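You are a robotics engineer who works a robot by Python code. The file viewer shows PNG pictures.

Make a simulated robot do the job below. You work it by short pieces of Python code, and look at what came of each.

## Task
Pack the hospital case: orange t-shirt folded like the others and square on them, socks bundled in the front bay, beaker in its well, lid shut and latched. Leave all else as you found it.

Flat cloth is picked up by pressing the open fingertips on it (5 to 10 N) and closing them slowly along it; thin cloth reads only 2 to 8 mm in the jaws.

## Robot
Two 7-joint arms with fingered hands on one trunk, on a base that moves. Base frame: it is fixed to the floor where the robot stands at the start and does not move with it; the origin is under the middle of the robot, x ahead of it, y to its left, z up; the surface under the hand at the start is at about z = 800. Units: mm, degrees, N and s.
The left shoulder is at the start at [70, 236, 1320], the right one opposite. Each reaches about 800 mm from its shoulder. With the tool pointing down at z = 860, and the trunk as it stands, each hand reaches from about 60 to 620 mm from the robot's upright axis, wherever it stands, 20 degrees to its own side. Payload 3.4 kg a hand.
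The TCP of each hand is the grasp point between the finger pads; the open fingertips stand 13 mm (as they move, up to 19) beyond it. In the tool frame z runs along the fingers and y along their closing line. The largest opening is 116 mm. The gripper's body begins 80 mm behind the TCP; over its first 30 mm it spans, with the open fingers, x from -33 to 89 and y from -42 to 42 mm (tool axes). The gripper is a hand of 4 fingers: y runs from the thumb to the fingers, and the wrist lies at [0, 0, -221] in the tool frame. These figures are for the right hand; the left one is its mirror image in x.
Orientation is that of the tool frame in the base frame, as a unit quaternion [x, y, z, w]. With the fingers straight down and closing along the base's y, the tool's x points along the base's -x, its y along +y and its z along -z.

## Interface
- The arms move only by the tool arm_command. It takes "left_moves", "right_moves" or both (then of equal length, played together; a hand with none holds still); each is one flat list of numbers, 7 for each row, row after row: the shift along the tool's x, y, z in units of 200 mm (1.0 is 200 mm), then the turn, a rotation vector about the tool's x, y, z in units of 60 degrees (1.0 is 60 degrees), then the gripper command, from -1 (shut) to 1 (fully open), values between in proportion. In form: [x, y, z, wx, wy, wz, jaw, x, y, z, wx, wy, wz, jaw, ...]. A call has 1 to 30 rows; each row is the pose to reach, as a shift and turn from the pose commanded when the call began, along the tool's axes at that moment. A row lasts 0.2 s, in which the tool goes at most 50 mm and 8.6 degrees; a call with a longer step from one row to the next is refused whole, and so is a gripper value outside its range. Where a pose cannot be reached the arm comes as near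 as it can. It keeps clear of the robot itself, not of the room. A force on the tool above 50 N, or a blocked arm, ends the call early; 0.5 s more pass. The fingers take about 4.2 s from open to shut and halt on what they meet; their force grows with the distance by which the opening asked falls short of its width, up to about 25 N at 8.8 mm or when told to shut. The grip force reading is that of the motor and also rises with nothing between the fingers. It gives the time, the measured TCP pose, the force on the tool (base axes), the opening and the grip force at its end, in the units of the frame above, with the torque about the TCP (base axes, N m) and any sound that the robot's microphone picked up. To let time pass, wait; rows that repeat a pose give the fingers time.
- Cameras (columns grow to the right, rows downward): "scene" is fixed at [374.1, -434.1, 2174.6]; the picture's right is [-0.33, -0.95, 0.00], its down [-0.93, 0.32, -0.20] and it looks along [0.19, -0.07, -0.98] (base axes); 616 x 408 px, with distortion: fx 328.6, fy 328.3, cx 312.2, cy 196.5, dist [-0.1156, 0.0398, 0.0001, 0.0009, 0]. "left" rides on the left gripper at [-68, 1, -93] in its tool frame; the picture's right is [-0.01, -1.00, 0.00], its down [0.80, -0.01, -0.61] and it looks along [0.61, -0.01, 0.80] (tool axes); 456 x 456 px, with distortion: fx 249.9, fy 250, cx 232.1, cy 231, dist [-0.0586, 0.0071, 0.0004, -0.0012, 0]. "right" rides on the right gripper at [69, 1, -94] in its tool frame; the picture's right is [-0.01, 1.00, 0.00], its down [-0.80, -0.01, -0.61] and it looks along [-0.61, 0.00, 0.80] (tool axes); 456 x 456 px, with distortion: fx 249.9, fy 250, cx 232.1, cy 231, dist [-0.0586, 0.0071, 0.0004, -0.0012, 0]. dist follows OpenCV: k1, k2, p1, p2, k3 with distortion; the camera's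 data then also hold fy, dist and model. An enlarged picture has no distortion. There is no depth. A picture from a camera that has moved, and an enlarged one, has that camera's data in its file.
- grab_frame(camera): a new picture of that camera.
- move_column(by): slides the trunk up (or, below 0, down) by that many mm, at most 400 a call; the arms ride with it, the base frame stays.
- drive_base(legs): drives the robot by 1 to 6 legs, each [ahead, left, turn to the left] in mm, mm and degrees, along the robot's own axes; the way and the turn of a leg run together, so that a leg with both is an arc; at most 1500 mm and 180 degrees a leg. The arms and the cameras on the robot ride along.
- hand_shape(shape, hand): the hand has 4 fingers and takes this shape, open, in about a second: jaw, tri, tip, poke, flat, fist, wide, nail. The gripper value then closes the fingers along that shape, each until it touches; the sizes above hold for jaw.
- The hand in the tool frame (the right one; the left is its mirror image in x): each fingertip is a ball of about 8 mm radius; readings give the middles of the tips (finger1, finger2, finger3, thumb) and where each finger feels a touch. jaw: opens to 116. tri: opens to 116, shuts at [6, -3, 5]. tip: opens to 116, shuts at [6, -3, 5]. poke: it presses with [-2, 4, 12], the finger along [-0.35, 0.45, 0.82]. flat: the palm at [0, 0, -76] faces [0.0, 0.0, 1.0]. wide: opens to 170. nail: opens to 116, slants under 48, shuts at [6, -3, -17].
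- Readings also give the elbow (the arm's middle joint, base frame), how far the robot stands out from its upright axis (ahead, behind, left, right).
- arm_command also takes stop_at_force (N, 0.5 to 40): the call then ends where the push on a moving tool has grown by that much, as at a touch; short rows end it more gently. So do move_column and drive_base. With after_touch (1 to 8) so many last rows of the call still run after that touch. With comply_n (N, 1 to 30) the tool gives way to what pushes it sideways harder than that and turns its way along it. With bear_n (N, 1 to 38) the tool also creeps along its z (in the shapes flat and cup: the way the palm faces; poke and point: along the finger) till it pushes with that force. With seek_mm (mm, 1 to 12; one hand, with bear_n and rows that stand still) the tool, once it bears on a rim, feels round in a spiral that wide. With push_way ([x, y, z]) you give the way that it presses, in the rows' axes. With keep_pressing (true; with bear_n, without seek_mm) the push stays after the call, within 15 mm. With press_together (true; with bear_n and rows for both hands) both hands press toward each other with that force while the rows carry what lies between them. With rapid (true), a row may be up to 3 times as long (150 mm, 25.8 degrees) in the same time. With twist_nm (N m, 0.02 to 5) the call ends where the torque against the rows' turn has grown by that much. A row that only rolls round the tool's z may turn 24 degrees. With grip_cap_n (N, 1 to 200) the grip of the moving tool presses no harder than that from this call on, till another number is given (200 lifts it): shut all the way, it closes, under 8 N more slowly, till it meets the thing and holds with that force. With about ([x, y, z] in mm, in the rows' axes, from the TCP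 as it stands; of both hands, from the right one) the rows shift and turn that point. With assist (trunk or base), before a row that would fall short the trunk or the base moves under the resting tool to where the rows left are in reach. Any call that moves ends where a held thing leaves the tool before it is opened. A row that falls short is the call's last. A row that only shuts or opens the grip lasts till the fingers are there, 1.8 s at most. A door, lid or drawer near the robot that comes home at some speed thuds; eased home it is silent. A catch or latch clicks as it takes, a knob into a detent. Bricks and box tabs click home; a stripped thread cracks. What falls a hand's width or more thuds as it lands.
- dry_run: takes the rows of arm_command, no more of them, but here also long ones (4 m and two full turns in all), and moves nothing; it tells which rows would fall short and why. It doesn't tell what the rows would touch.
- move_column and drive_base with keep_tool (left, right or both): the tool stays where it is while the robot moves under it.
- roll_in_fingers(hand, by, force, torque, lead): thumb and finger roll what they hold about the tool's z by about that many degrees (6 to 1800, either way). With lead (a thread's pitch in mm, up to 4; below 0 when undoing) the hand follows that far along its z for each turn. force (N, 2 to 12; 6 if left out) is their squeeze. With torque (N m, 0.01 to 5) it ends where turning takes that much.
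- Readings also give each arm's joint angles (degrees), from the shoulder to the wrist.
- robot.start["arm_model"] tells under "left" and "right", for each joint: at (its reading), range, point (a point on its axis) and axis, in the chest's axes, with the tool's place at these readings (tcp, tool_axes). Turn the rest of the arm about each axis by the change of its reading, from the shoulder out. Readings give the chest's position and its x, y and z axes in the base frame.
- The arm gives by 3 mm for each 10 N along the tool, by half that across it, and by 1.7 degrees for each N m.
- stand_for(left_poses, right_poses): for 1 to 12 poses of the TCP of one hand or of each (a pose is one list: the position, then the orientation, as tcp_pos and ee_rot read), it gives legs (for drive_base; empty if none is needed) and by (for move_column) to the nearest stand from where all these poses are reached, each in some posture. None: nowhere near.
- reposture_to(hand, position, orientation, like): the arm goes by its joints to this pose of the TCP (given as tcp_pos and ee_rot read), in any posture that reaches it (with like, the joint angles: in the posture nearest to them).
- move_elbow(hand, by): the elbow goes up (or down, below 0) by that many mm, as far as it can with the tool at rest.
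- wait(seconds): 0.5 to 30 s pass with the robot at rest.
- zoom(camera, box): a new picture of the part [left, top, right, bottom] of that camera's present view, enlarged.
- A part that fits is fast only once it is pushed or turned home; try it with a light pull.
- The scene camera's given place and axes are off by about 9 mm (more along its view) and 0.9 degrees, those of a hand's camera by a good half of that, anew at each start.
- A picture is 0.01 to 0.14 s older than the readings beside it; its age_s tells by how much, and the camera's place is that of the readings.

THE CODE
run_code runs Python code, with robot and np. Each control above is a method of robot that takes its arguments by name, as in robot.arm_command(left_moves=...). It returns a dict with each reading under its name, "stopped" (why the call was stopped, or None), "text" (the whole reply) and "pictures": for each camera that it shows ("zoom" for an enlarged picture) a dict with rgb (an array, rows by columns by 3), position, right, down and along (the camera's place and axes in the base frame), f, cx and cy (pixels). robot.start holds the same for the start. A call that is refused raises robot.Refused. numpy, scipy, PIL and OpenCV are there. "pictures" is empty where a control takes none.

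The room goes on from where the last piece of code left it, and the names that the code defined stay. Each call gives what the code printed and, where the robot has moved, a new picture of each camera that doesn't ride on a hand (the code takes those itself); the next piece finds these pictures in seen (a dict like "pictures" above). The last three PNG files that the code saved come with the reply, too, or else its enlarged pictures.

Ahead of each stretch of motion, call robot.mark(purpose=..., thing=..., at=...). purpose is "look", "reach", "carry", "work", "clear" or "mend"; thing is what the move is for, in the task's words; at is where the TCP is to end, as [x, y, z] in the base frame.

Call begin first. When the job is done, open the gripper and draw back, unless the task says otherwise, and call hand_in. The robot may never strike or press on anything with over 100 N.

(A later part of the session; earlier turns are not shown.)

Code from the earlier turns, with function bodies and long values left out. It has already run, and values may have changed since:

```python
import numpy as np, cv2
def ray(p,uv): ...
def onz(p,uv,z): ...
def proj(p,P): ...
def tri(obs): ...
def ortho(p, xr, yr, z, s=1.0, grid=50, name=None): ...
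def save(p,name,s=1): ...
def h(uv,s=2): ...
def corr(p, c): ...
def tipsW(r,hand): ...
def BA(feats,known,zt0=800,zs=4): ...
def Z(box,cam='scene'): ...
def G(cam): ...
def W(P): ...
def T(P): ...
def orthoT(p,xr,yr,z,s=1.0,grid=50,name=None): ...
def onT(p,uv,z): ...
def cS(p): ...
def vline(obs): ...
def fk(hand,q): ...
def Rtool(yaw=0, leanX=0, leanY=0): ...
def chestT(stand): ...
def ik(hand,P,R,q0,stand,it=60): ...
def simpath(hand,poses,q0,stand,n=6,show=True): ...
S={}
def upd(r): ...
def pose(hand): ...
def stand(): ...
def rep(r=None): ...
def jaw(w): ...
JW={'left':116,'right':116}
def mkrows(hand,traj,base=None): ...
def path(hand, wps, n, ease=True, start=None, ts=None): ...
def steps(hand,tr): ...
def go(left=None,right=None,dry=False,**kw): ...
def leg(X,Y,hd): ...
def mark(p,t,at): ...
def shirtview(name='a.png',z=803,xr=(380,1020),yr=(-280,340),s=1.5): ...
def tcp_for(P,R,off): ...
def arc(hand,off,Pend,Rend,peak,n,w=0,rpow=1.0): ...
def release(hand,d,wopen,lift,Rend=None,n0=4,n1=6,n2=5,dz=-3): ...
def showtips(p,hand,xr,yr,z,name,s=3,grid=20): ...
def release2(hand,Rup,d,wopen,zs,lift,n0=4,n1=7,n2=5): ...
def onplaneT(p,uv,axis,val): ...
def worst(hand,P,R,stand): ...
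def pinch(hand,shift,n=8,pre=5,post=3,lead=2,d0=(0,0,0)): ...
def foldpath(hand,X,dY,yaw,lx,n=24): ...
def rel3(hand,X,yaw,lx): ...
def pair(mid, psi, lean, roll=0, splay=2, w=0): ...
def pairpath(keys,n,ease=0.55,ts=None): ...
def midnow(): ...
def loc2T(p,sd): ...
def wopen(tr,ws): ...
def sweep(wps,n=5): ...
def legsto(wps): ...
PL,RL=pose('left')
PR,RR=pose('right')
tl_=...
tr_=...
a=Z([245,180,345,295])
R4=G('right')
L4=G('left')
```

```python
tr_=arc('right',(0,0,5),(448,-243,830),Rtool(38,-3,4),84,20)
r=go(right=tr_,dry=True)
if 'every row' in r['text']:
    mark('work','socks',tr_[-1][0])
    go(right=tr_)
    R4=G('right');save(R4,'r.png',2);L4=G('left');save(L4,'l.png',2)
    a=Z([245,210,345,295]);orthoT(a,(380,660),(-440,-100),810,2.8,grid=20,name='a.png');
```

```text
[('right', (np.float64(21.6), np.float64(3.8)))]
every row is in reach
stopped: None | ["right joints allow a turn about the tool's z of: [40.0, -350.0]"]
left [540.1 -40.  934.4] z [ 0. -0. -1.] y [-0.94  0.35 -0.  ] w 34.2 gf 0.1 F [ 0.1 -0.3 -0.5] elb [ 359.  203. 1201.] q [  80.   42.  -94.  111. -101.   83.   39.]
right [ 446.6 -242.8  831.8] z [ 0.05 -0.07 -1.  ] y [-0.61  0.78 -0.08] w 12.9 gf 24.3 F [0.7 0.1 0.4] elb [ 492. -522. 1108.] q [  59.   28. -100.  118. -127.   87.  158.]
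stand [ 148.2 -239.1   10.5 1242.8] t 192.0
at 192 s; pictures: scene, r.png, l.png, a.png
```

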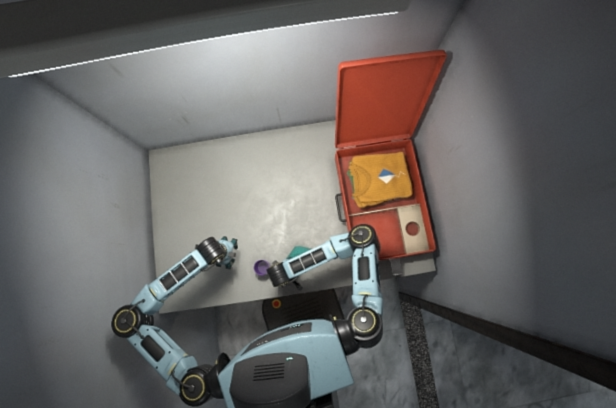

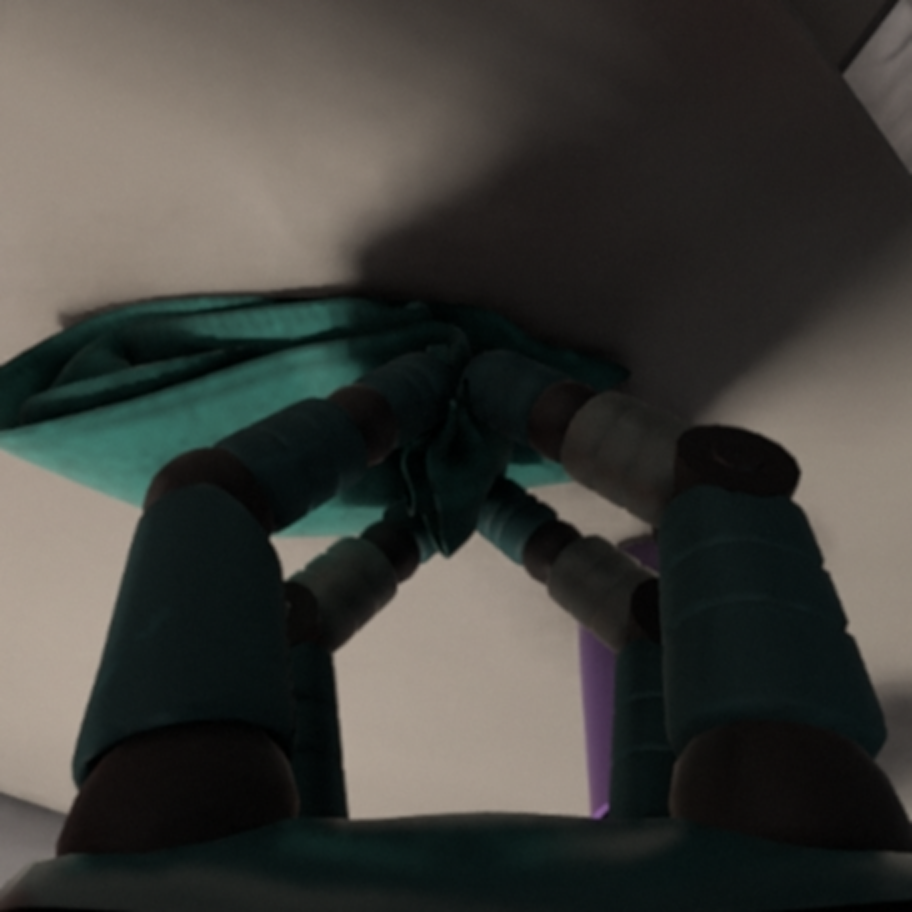

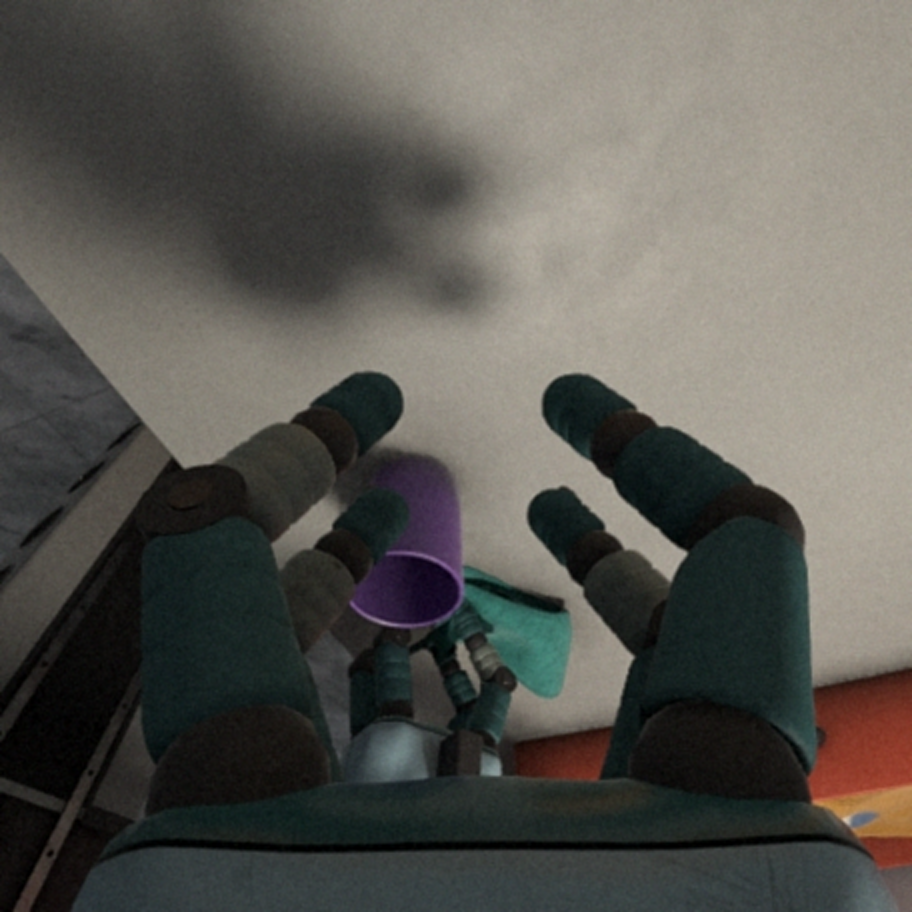

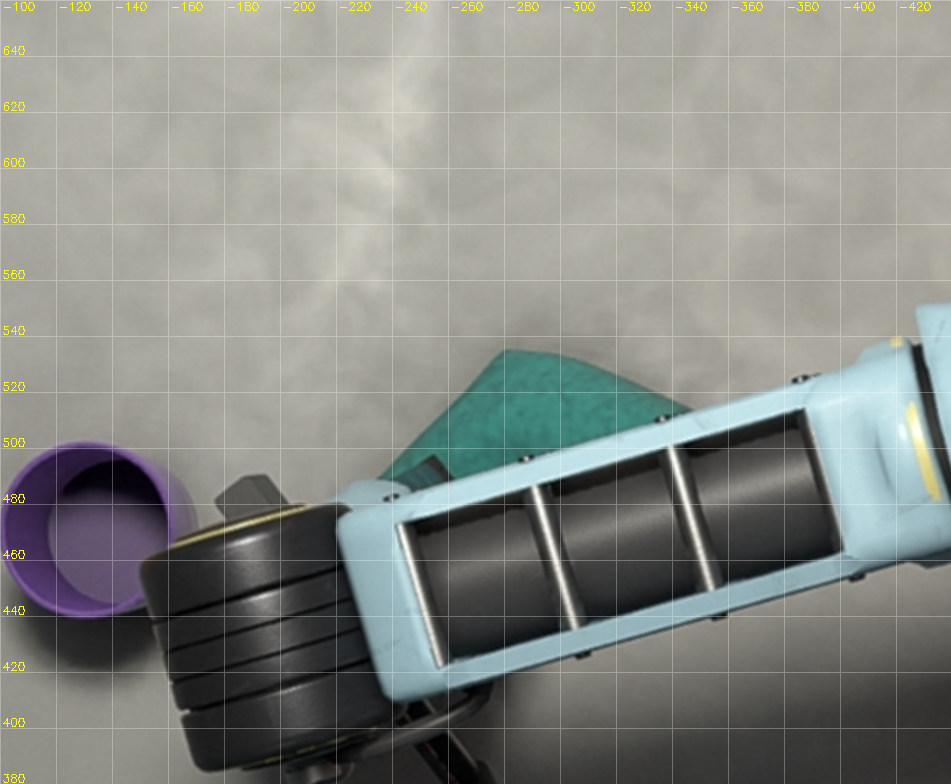

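```python
u128=np.array([np.cos(np.radians(128)),np.sin(np.radians(128)),0])
tr_=release2('right',Rtool(40,-2,2),u128*14+[-4,-3,0],16,825,(0,0,0),n0=3,n1=3,n2=0)
JW['right']=16
tr_+=path('right',[(tr_[-1][0]+[6,-12,35],Rtool(42),22),((490,-290,880),Rtool(55),32),((517,-313,866),Rtool(64),36)],11,start=tr_[-1][:2])
r=go(right=tr_,dry=True)
if 'every row' in r['text']:
    mark('clear','socks',tr_[-1][0])
    go(right=tr_)
    R4=G('right');save(R4,'r.png',2);showtips(R4,'right',(390,600),(-420,-170),812,'b.png')
    a=Z([245,210,345,295]);orthoT(a,(380,660),(-440,-100),810,2.8,grid=20,name='a.png');
```

```text
[('right', (np.float64(23.8), np.float64(4.0)))]
every row is in reach
stopped: None | ["right joints allow a turn about the tool's z of: [60.0, -290.0]"]
left [540.2 -40.4 934.4] z [ 0. -0. -1.] y [-0.94  0.35 -0.  ] w 34.2 gf 0.0 F [ 0.3 -0.4 -0.7] elb [ 359.  203. 1201.] q [  80.   42.  -94.  111. -101.   83.   39.]
right [ 517.  -313.6  866.3] z [ 0. -0. -1.] y [-0.9   0.44 -0.01] w 35.0 gf 0.0 F [-0.2  0.1 -0.2] elb [ 478. -607. 1162.] q [  68.   48.  -97.  122. -116.   78.  115.]
stand [ 148.3 -239.6   10.5 1242.8] t 196.2
at 196 s; pictures: scene, r.png, b.png, a.png
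```

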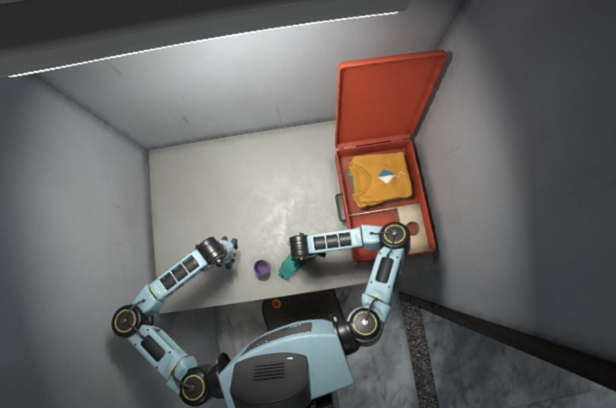

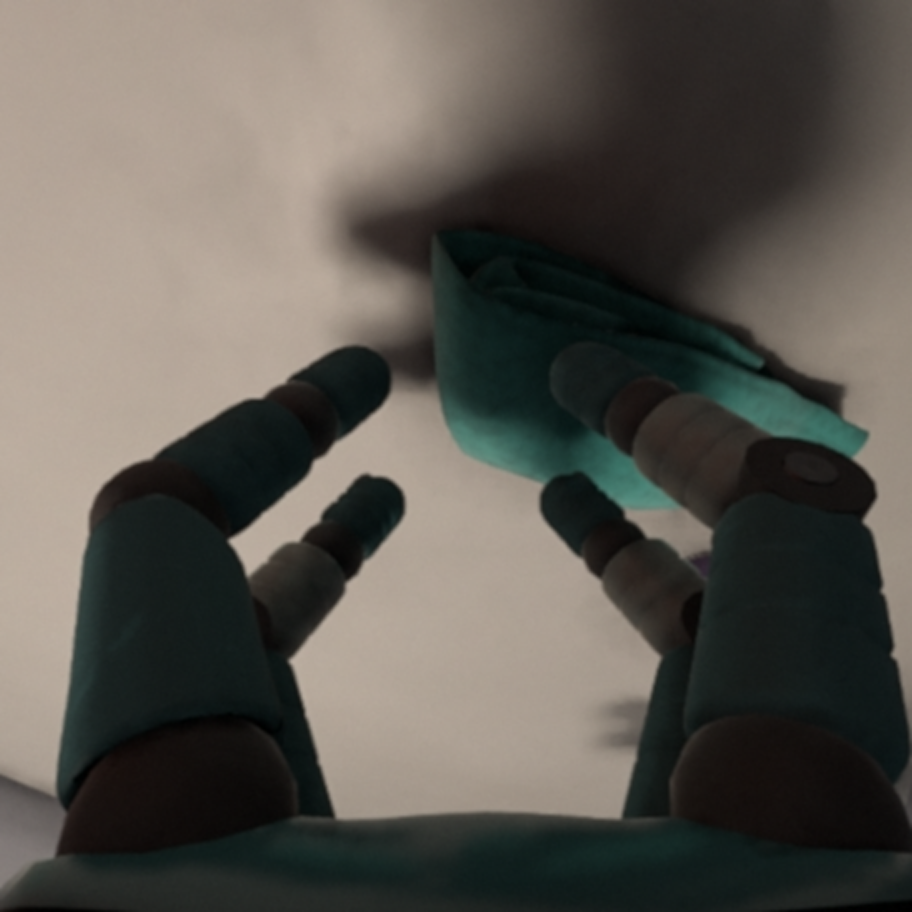

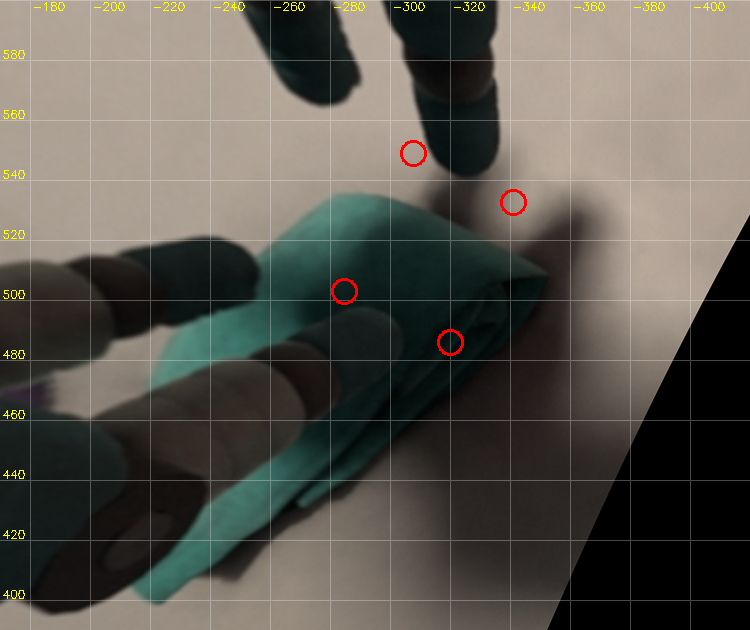

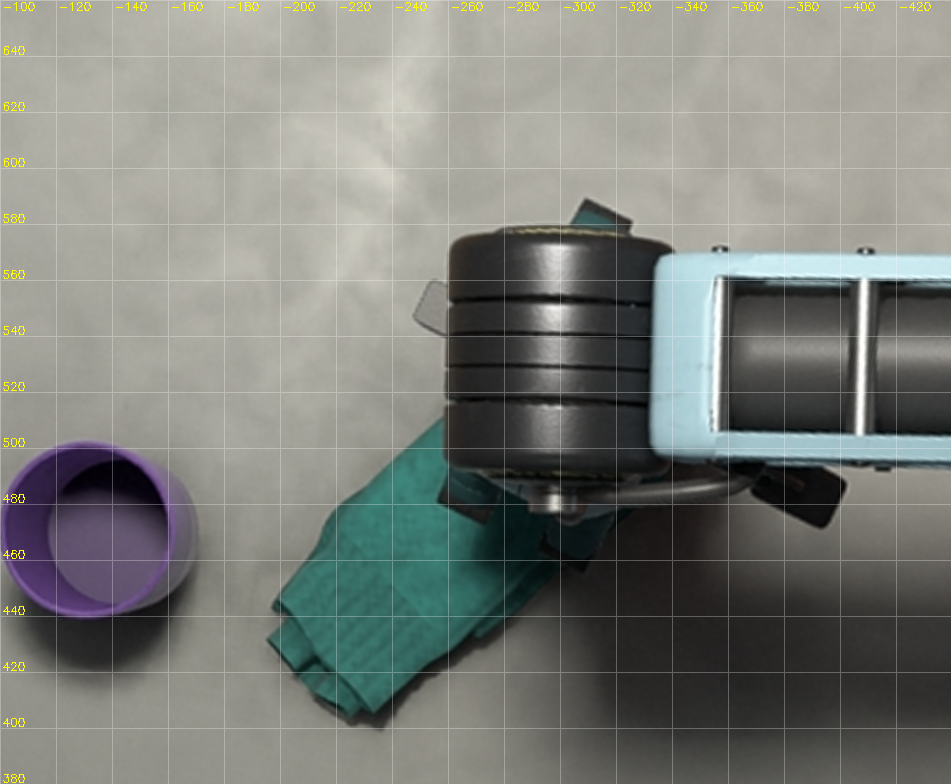

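```python
mark('reach','socks heel fold',(504,-303,817))
go(right=path('right',[((515,-309,832),Rtool(62,3.5,-2),33)],4))
r=go(right=pinch('right',(-12.5,6.6,0),n=9,lead=2,pre=8),bear_n=9)
print(S['right_fingertips'])
R4=G('right');save(R4,'r.png',2);L4=G('left');save(L4,'l.png',2)
a=Z([245,210,345,295]);orthoT(a,(380,660),(-440,-100),810,2.8,grid=20,name='a.png');
```

```text
stopped: None | ["right joints allow a turn about the tool's z of: [60.0, -290.0]"]
left [540.2 -40.4 934.5] z [ 0. -0. -1.] y [-0.94  0.35 -0.  ] w 34.2 gf 0.0 F [ 0.2 -0.5 -0.6] elb [ 359.  203. 1200.] q [  80.   42.  -94.  111. -101.   83.   39.]
right [ 514.8 -308.9  832.5] z [-0.06  0.04 -1.  ] y [-0.88  0.47  0.07] w 33.3 gf 0.0 F [ 0.1 -0.1  0.4] elb [ 478. -603. 1151.] q [  65.   46.  -99.  116. -115.   72.  112.]
stand [ 148.3 -239.6   10.5 1242. ] t 197.4
stopped: None | ["right joints allow a turn about the tool's z of: [60.0, -300.0]"]
left [539.9 -40.5 934.6] z [ 0. -0. -1.] y [-0.94  0.35 -0.  ] w 34.2 gf 0.0 F [-0.  -0.5 -0.1] elb [ 359.  203. 1200.] q [  80.   42.  -94.  111. -101.   83.   39.]
right [ 502.3 -301.6  815.6] z [-0.06  0.04 -1.  ] y [-0.88  0.47  0.07] w 17.6 gf 25.2 F [ 2.6 -1.8  9.5] elb [ 477. -595. 1140.] q [  63.   44. -100.  115. -118.   71.  115.]
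stand [ 147.7 -239.8   10.5 1242.1] t 202.1
[[19.4, 7.2, 0.8], [-19.0, 9.3, 1.5], [-18.9, -9.1, 0.7], [18.3, -11.8, 2.2]]
at 202 s; pictures: scene, r.png, l.png, a.png
```

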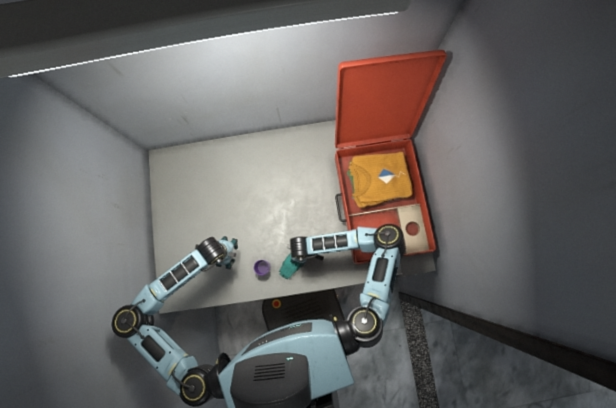

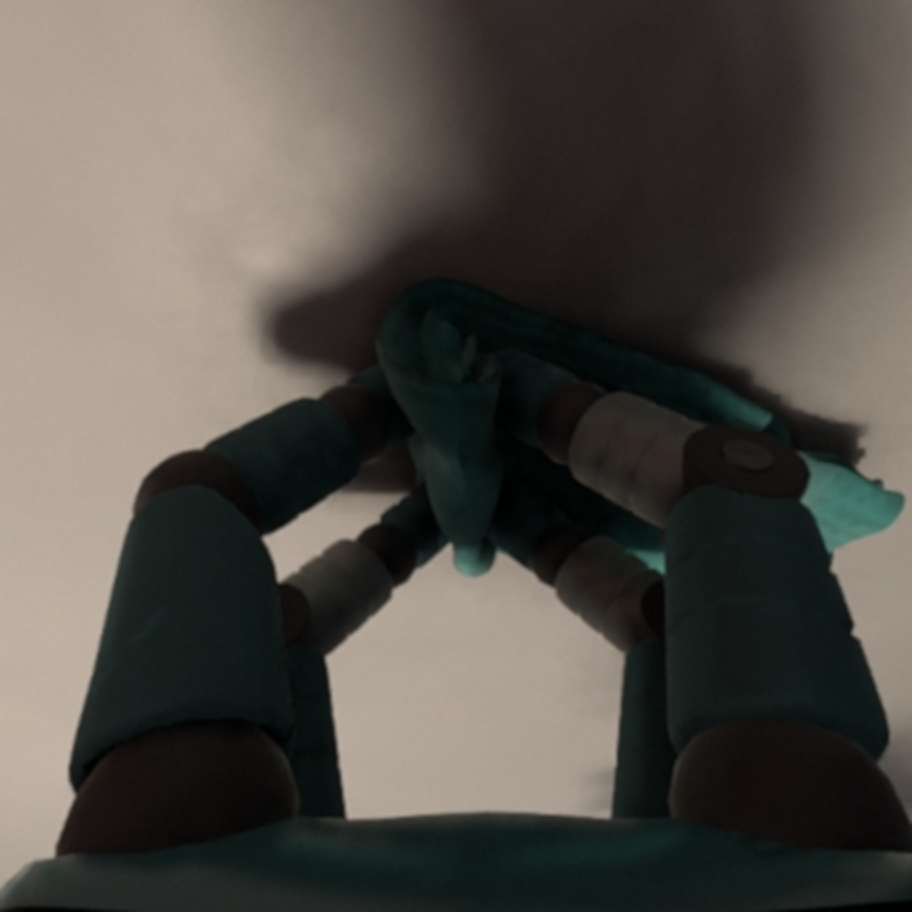

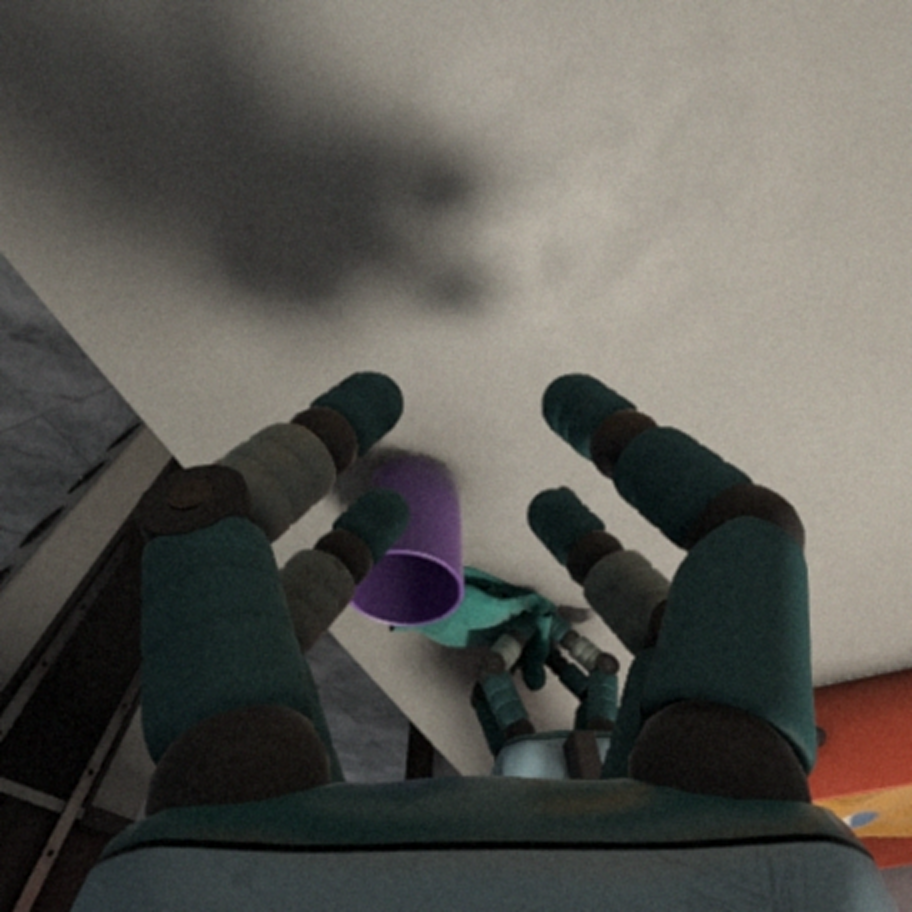

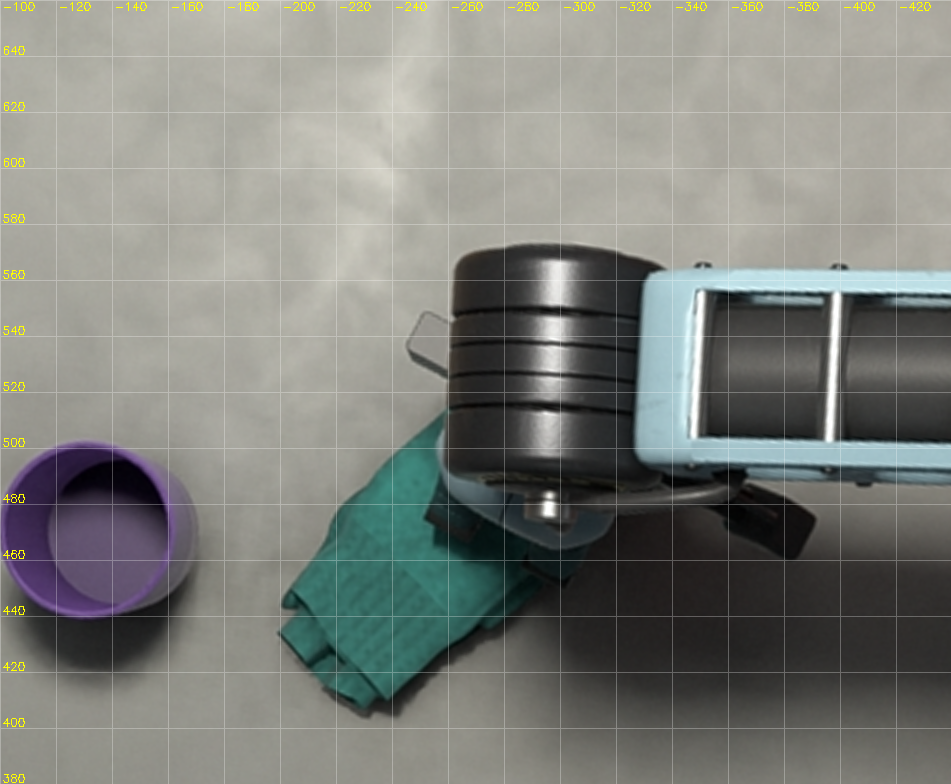

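```python
tr_=path('right',[((500,-298,900),Rtool(64),0),((505,-320,1005),Rtool(72),0),((515,-440,1052),Rtool(90),0),((515,-585,1045),Rtool(104),0),((512,-612,975),Rtool(105),0)],28)
r=go(right=tr_,dry=True)
if 'every row' in r['text']:
    mark('carry','socks',(545,-612,842))
    go(right=tr_)
    R4=G('right');save(R4,'r.png',2)
    a=Z([340,195,440,280]);orthoT(a,(400,660),(-840,-480),850,2.6,grid=20,name='a.png');
```

```text
[('right', (np.float64(34.4), np.float64(4.2)))]
every row is in reach
stopped: None | ["right joints allow a turn about the tool's z of: [150.0, -180.0]"]
left [540.2 -41.2 934.5] z [ 0. -0. -1.] y [-0.94  0.35 -0.  ] w 34.2 gf 0.1 F [-0.2 -0.6 -0.3] elb [ 359.  203. 1201.] q [  79.   42.  -94.  111. -101.   82.   39.]
right [ 511.5 -612.6  972.8] z [-0.01  0.   -1.  ] y [-0.97 -0.26  0.01] w 16.2 gf 24.9 F [0.5 0.3 0. ] elb [ 237. -734. 1254.] q [ 81. 111. -93. 130. -94.  79.  15.]
stand [ 147.5 -240.8   10.5 1243.3] t 208.9
at 209 s; pictures: scene, r.png, a.png
```

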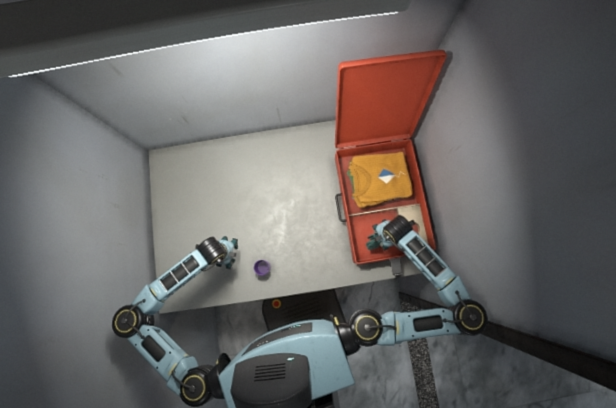

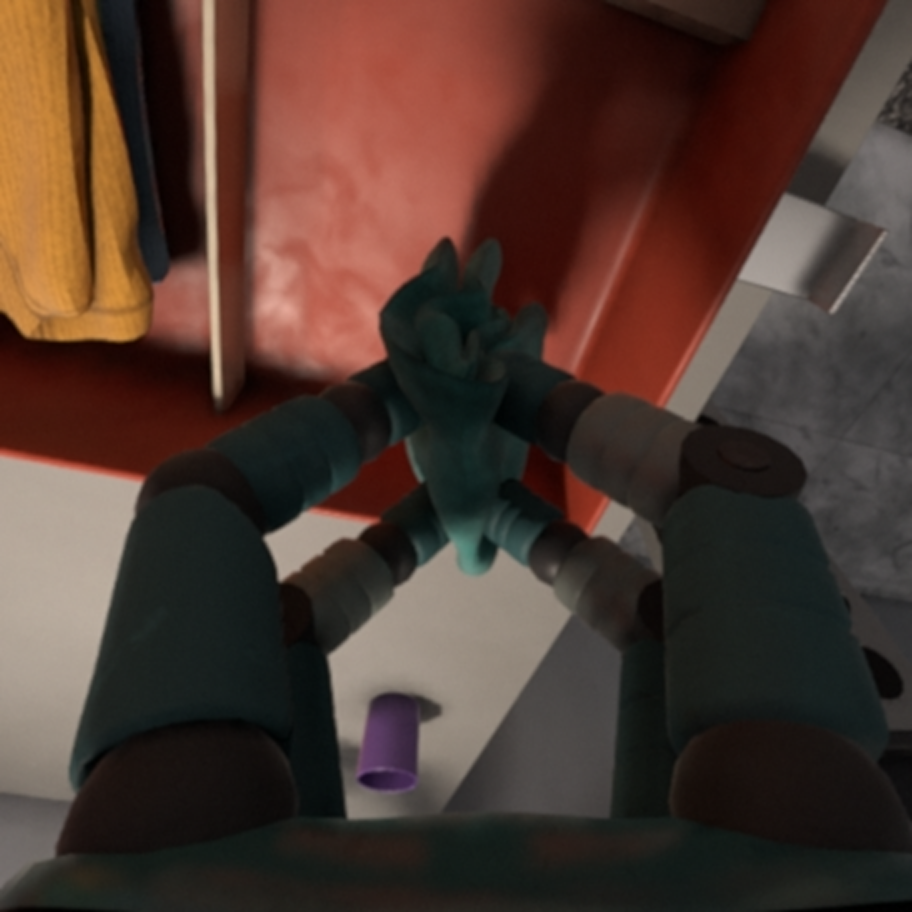

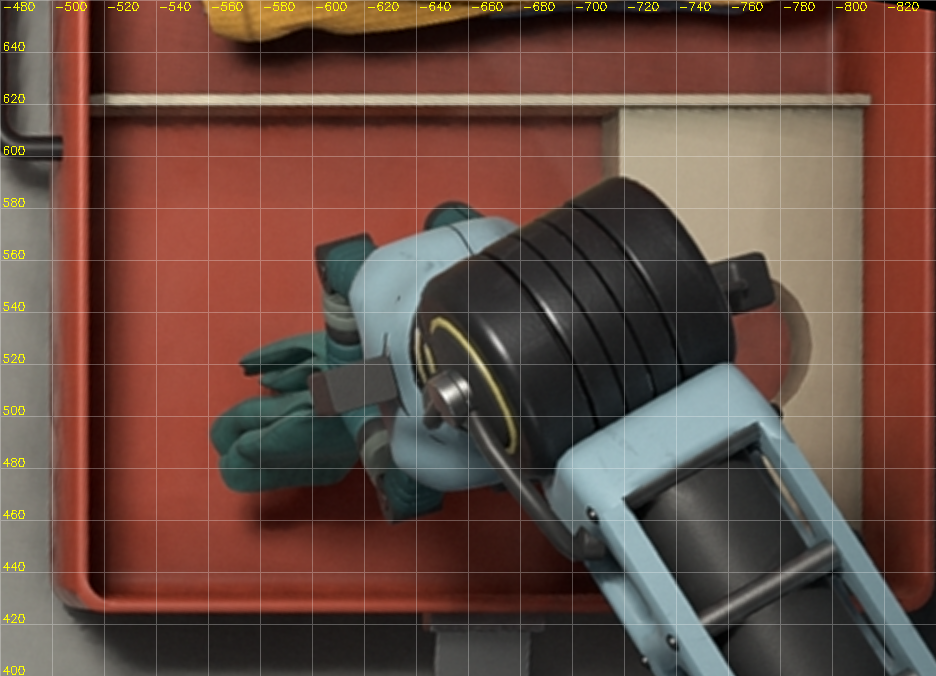

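```python
tr_=path('right',[((498,-618,942),Rtool(105),0),((518,-618,915),Rtool(105),0),((562,-618,878),Rtool(105,-3),0),((598,-618,862),Rtool(105,-6),0)],14)
r=go(right=tr_,dry=True)
if 'every row' in r['text']:
    mark('work','socks',(598,-618,862))
    go(right=tr_)
    R4=G('right');save(R4,'r.png',2)
    a=Z([340,195,440,280]);orthoT(a,(400,660),(-840,-480),815,2.6,grid=20,name='a.png');
```

```text
[('right', (np.float64(18.3), np.float64(0.9)))]
every row is in reach
stopped: None | ["right joints allow a turn about the tool's z of: [150.0, -190.0]"]
left [540.3 -41.2 934.6] z [ 0. -0. -1.] y [-0.94  0.35 -0.  ] w 34.2 gf 0.0 F [-0.1 -0.7 -0.3] elb [ 359.  203. 1201.] q [  79.   42.  -94.  111. -101.   82.   39.]
right [ 598.6 -618.   862.1] z [ 0.1  -0.   -0.99] y [-0.96 -0.26 -0.1 ] w 16.2 gf 25.0 F [-0.6 -0.   0. ] elb [ 329. -727. 1231.] q [  72.   91. -102.  109. -104.   57.   18.]
stand [ 148.  -240.8   10.5 1243.3] t 212.4
at 212 s; pictures: scene, r.png, a.png
```

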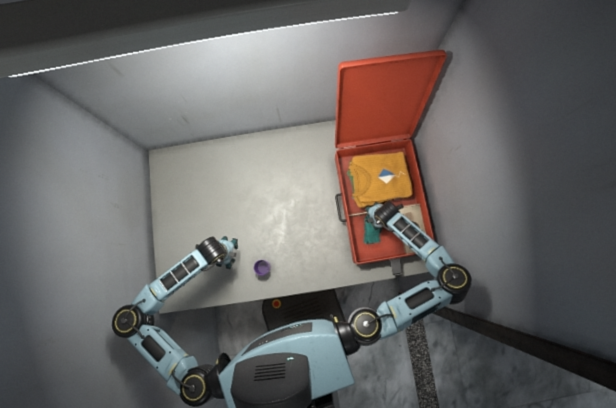

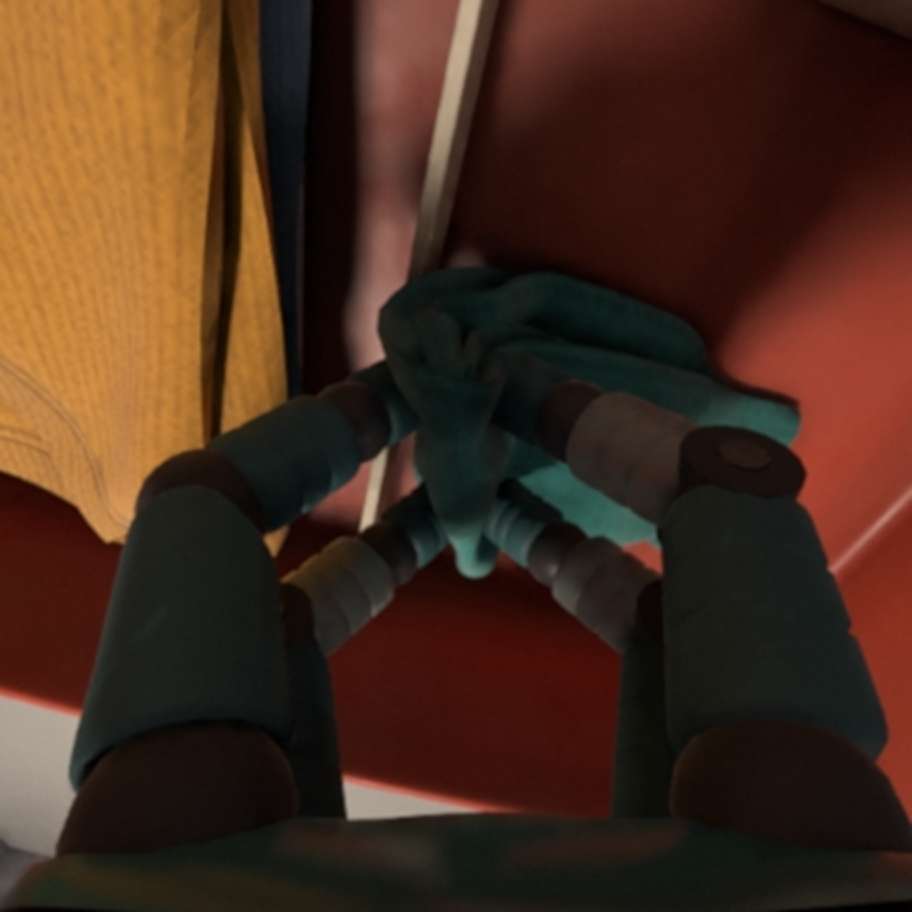

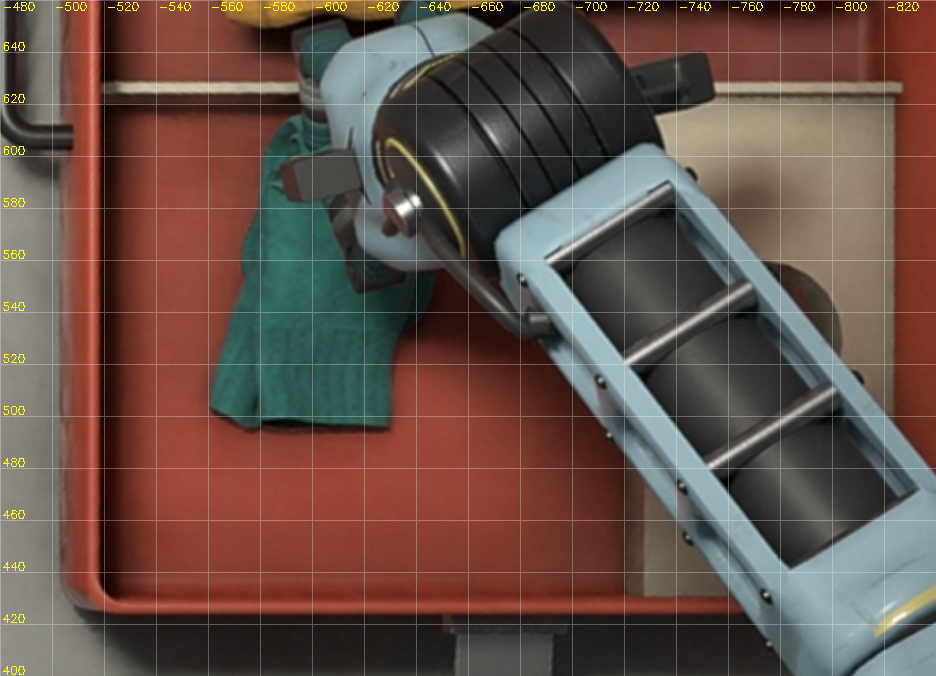

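```python
tr_=path('right',[((578,-614,872),Rtool(98,-14),0),((550,-608,862),Rtool(88,-22),0),((530,-603,845),Rtool(82,-27),0)],11)
r=go(right=tr_,dry=True)
if 'every row' in r['text']:
    mark('work','socks',(530,-603,845))
    go(right=tr_)
    R4=G('right');save(R4,'r.png',2)
    a=Z([340,195,440,280]);orthoT(a,(400,660),(-840,-480),825,2.6,grid=20,name='a.png');
```

```text
[('right', (np.float64(10.5), np.float64(4.4)))]
every row is in reach
stopped: None | ["right joints allow a turn about the tool's z of: [120.0, -260.0]"]
left [540.2 -41.2 934.6] z [ 0. -0. -1.] y [-0.94  0.35 -0.  ] w 34.2 gf 0.0 F [-0.1 -0.5 -0.5] elb [ 359.  203. 1200.] q [  80.   42.  -94.  111. -101.   83.   39.]
right [ 529.9 -603.2  845.1] z [ 0.45  0.01 -0.89] y [-0.88  0.13 -0.45] w 15.4 gf 24.7 F [-0.1  0.2 -0.8] elb [ 241. -735. 1245.] q [  74.  109. -123.  130. -153.   34.   72.]
stand [ 147.3 -240.8   10.5 1242.1] t 215.1
at 216 s; pictures: scene, r.png, a.png
```

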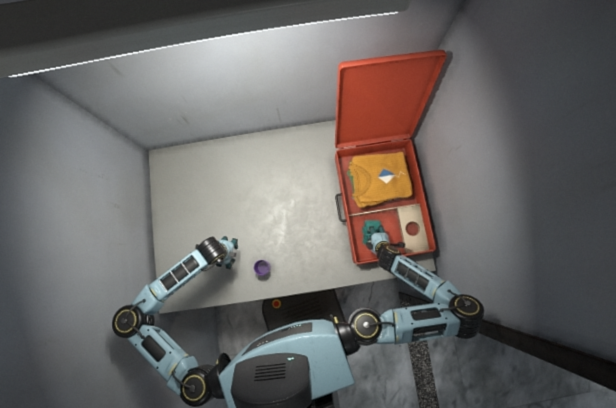

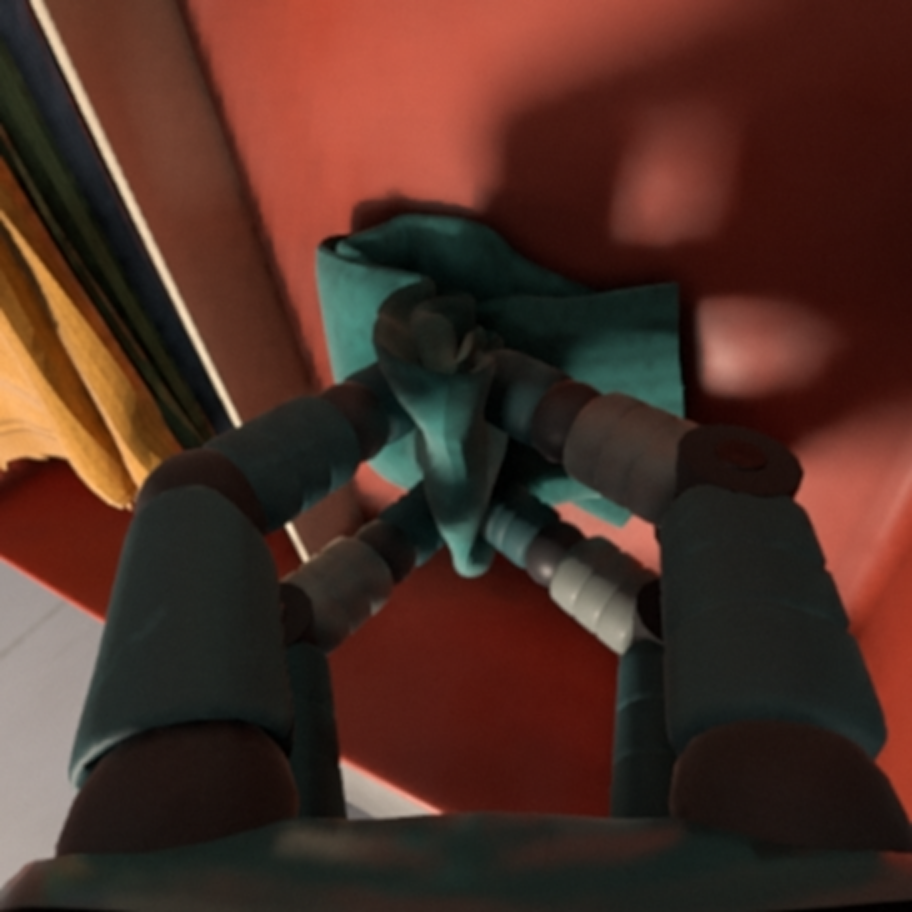

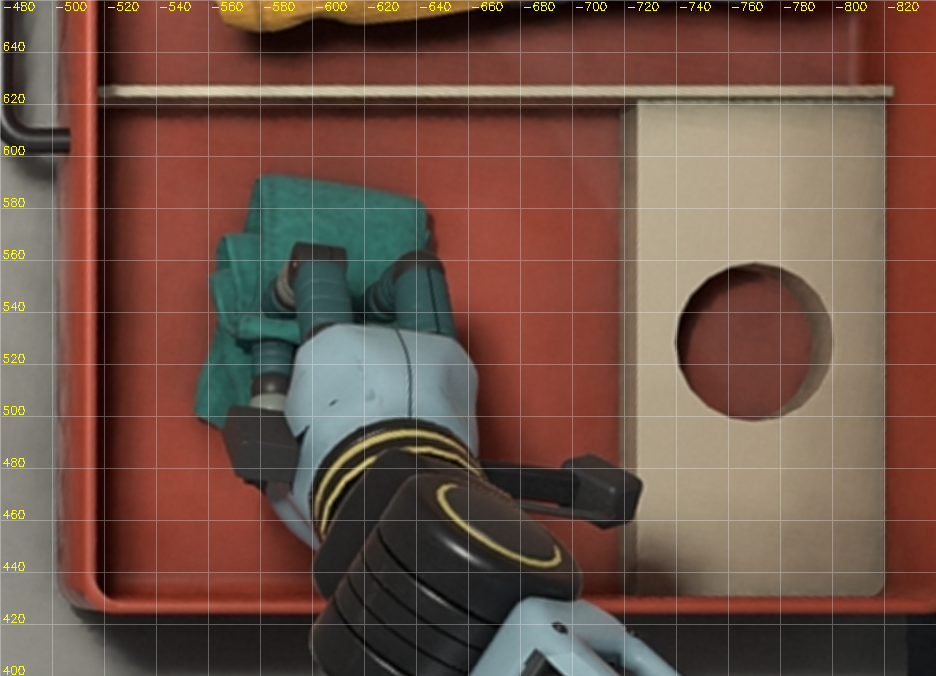

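```python
Rq=Rtool(82,-17)
tr_=[(np.array([525,-602,843.]),Rtool(82,-23),0),(np.array([520,-601,841.]),Rtool(82,-20),0),(np.array([517,-600,840.]),Rq,0),(np.array([517,-600,840.]),Rq,14),(np.array([515,-600,841.]),Rtool(82,-14),20),(np.array([511,-600,842.]),Rtool(82,-11),20),(np.array([506,-600,843.]),Rtool(82,-8),20),(np.array([502,-600,845.]),Rtool(82,-5),20)]
JW['right']=20
tr_+=path('right',[((502,-602,885),Rtool(82,0),20),((505,-610,975),Rtool(85,0),24)],7,start=tr_[-1][:2])
r=go(right=tr_,dry=True)
if 'every row' in r['text']:
    mark('clear','socks',(505,-610,975))
    go(right=tr_)
    R4=G('right');save(R4,'r.png',2)
    a=Z([340,195,440,280]);orthoT(a,(400,660),(-840,-480),825,2.6,grid=20,name='a.png');
```

```text
[('right', (np.float64(28.5), np.float64(4.0)))]
every row is in reach
stopped: None | ["right joints allow a turn about the tool's z of: [130.0, -200.0]"]
left [540.1 -41.2 934.6] z [ 0. -0. -1.] y [-0.94  0.35 -0.  ] w 34.2 gf 0.0 F [-0.1 -0.5 -0.3] elb [ 359.  203. 1200.] q [  80.   42.  -94.  111. -101.   83.   39.]
right [ 504.  -609.   974.1] z [ 0. -0. -1.] y [-1.   0.1 -0. ] w 21.3 gf 0.1 F [-0.   0.1 -0.5] elb [ 229. -734. 1256.] q [ 80. 113. -92. 133. -95.  79.  36.]
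stand [ 147.3 -240.8   10.5 1242.3] t 223.5
at 224 s; pictures: scene, r.png, a.png
```

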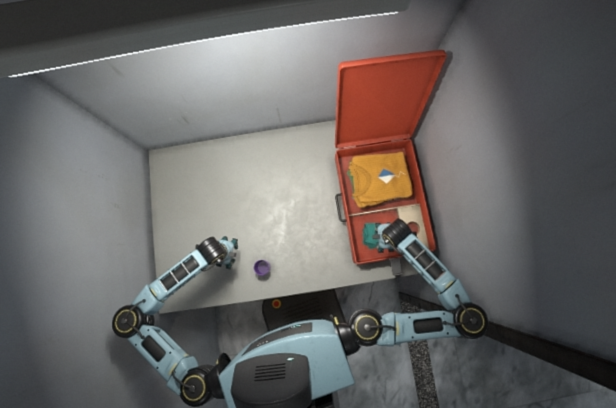

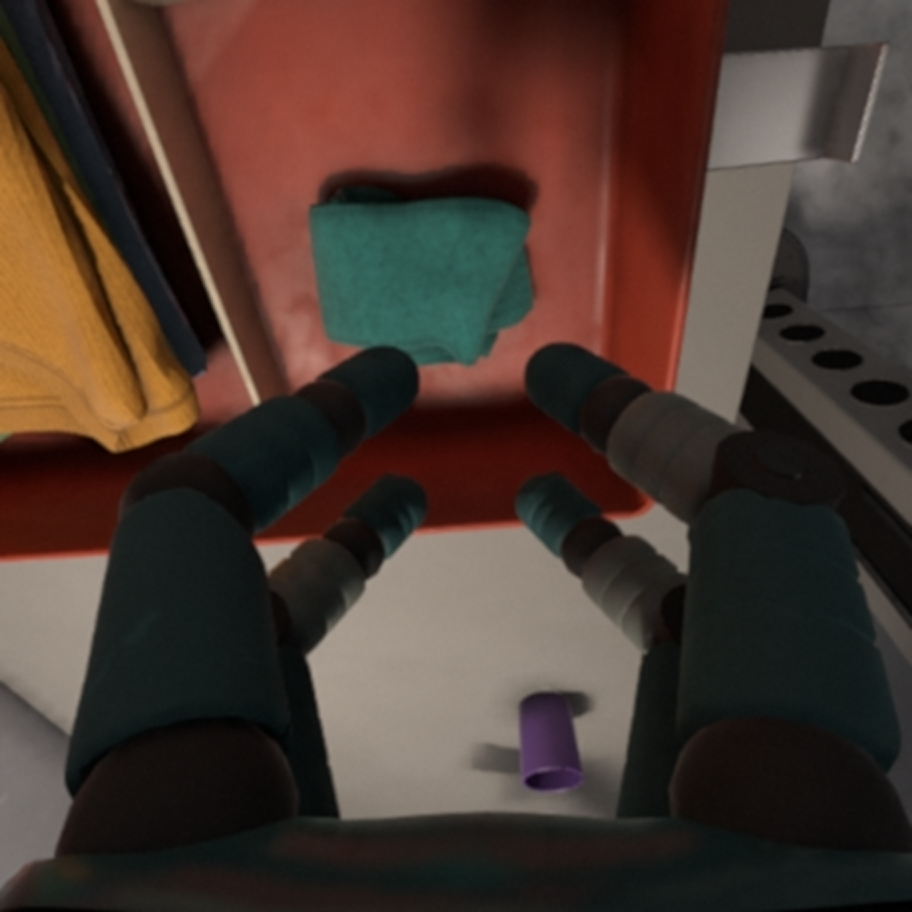

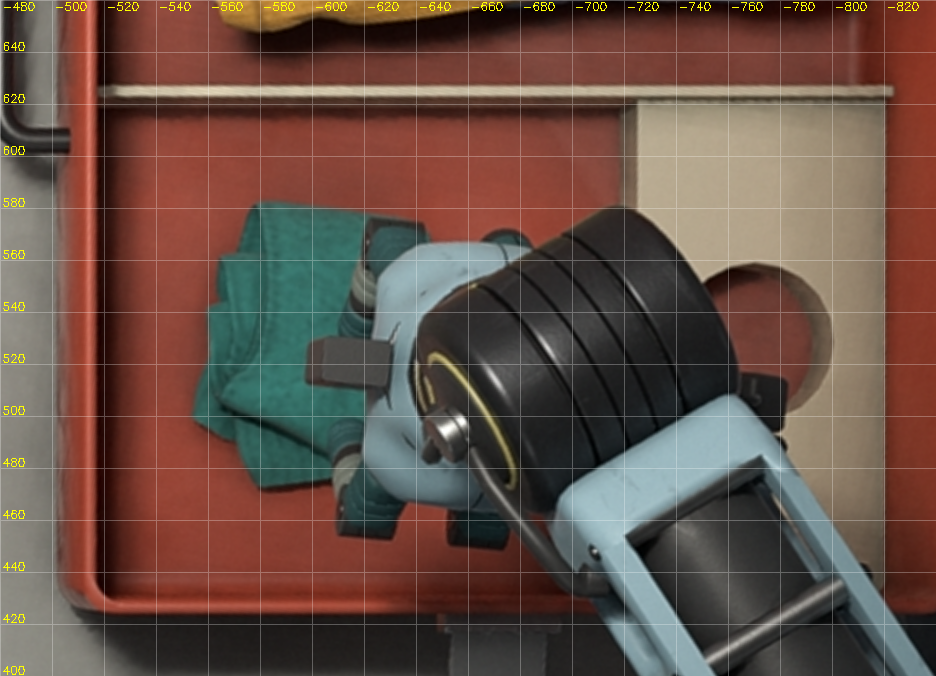

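```python
RB=Rtool(90,0,18)
tr_=path('right',[((490,-400,985),Rtool(88,0,8),55),((470,-175,955),RB,74),((468.4,-143.6,915),RB,74)],18)
tl_=path('left',[((640,75,985),Rtool(70),34)],11)
tl_+=[tl_[-1]]*7
r=go(tl_,tr_,dry=True)
if 'every row' in r['text']:
    mark('reach','beaker',(468.4,-143.6,858))
    go(tl_,tr_)
    R4=G('right');save(R4,'r.png',2)
    a=Z([340,195,440,280]);SW=a;orthoT(a,(400,660),(-840,-480),835,2.6,grid=20,name='a.png');
```

```text
[('left', (np.float64(22.6), np.float64(0.0))), ('right', (np.float64(44.9), np.float64(1.9)))]
every row is in reach
stopped: None | ["left joints allow a turn about the tool's z of: [180.0, -160.0]", "right joints allow a turn about the tool's z of: [70.0, -270.0]"]
left [639.5  76.4 984.8] z [ 0. -0. -1.] y [-0.94  0.35 -0.  ] w 34.2 gf 0.0 F [-0.7 -0.6 -0.8] elb [ 360.  205. 1223.] q [ 85.  43. -88.  84. -94.  87.  10.]
right [ 468.2 -142.7  914.3] z [-0.01 -0.31 -0.95] y [-1.   -0.    0.01] w 75.6 gf 0.0 F [ 0.4 -1.   0.8] elb [ 515. -372. 1187.] q [  80.   -3. -101.   90.  -96.   97.  105.]
stand [ 148.6 -237.9   10.5 1241.5] t 228.5
at 228 s; pictures: scene, r.png, a.png
```

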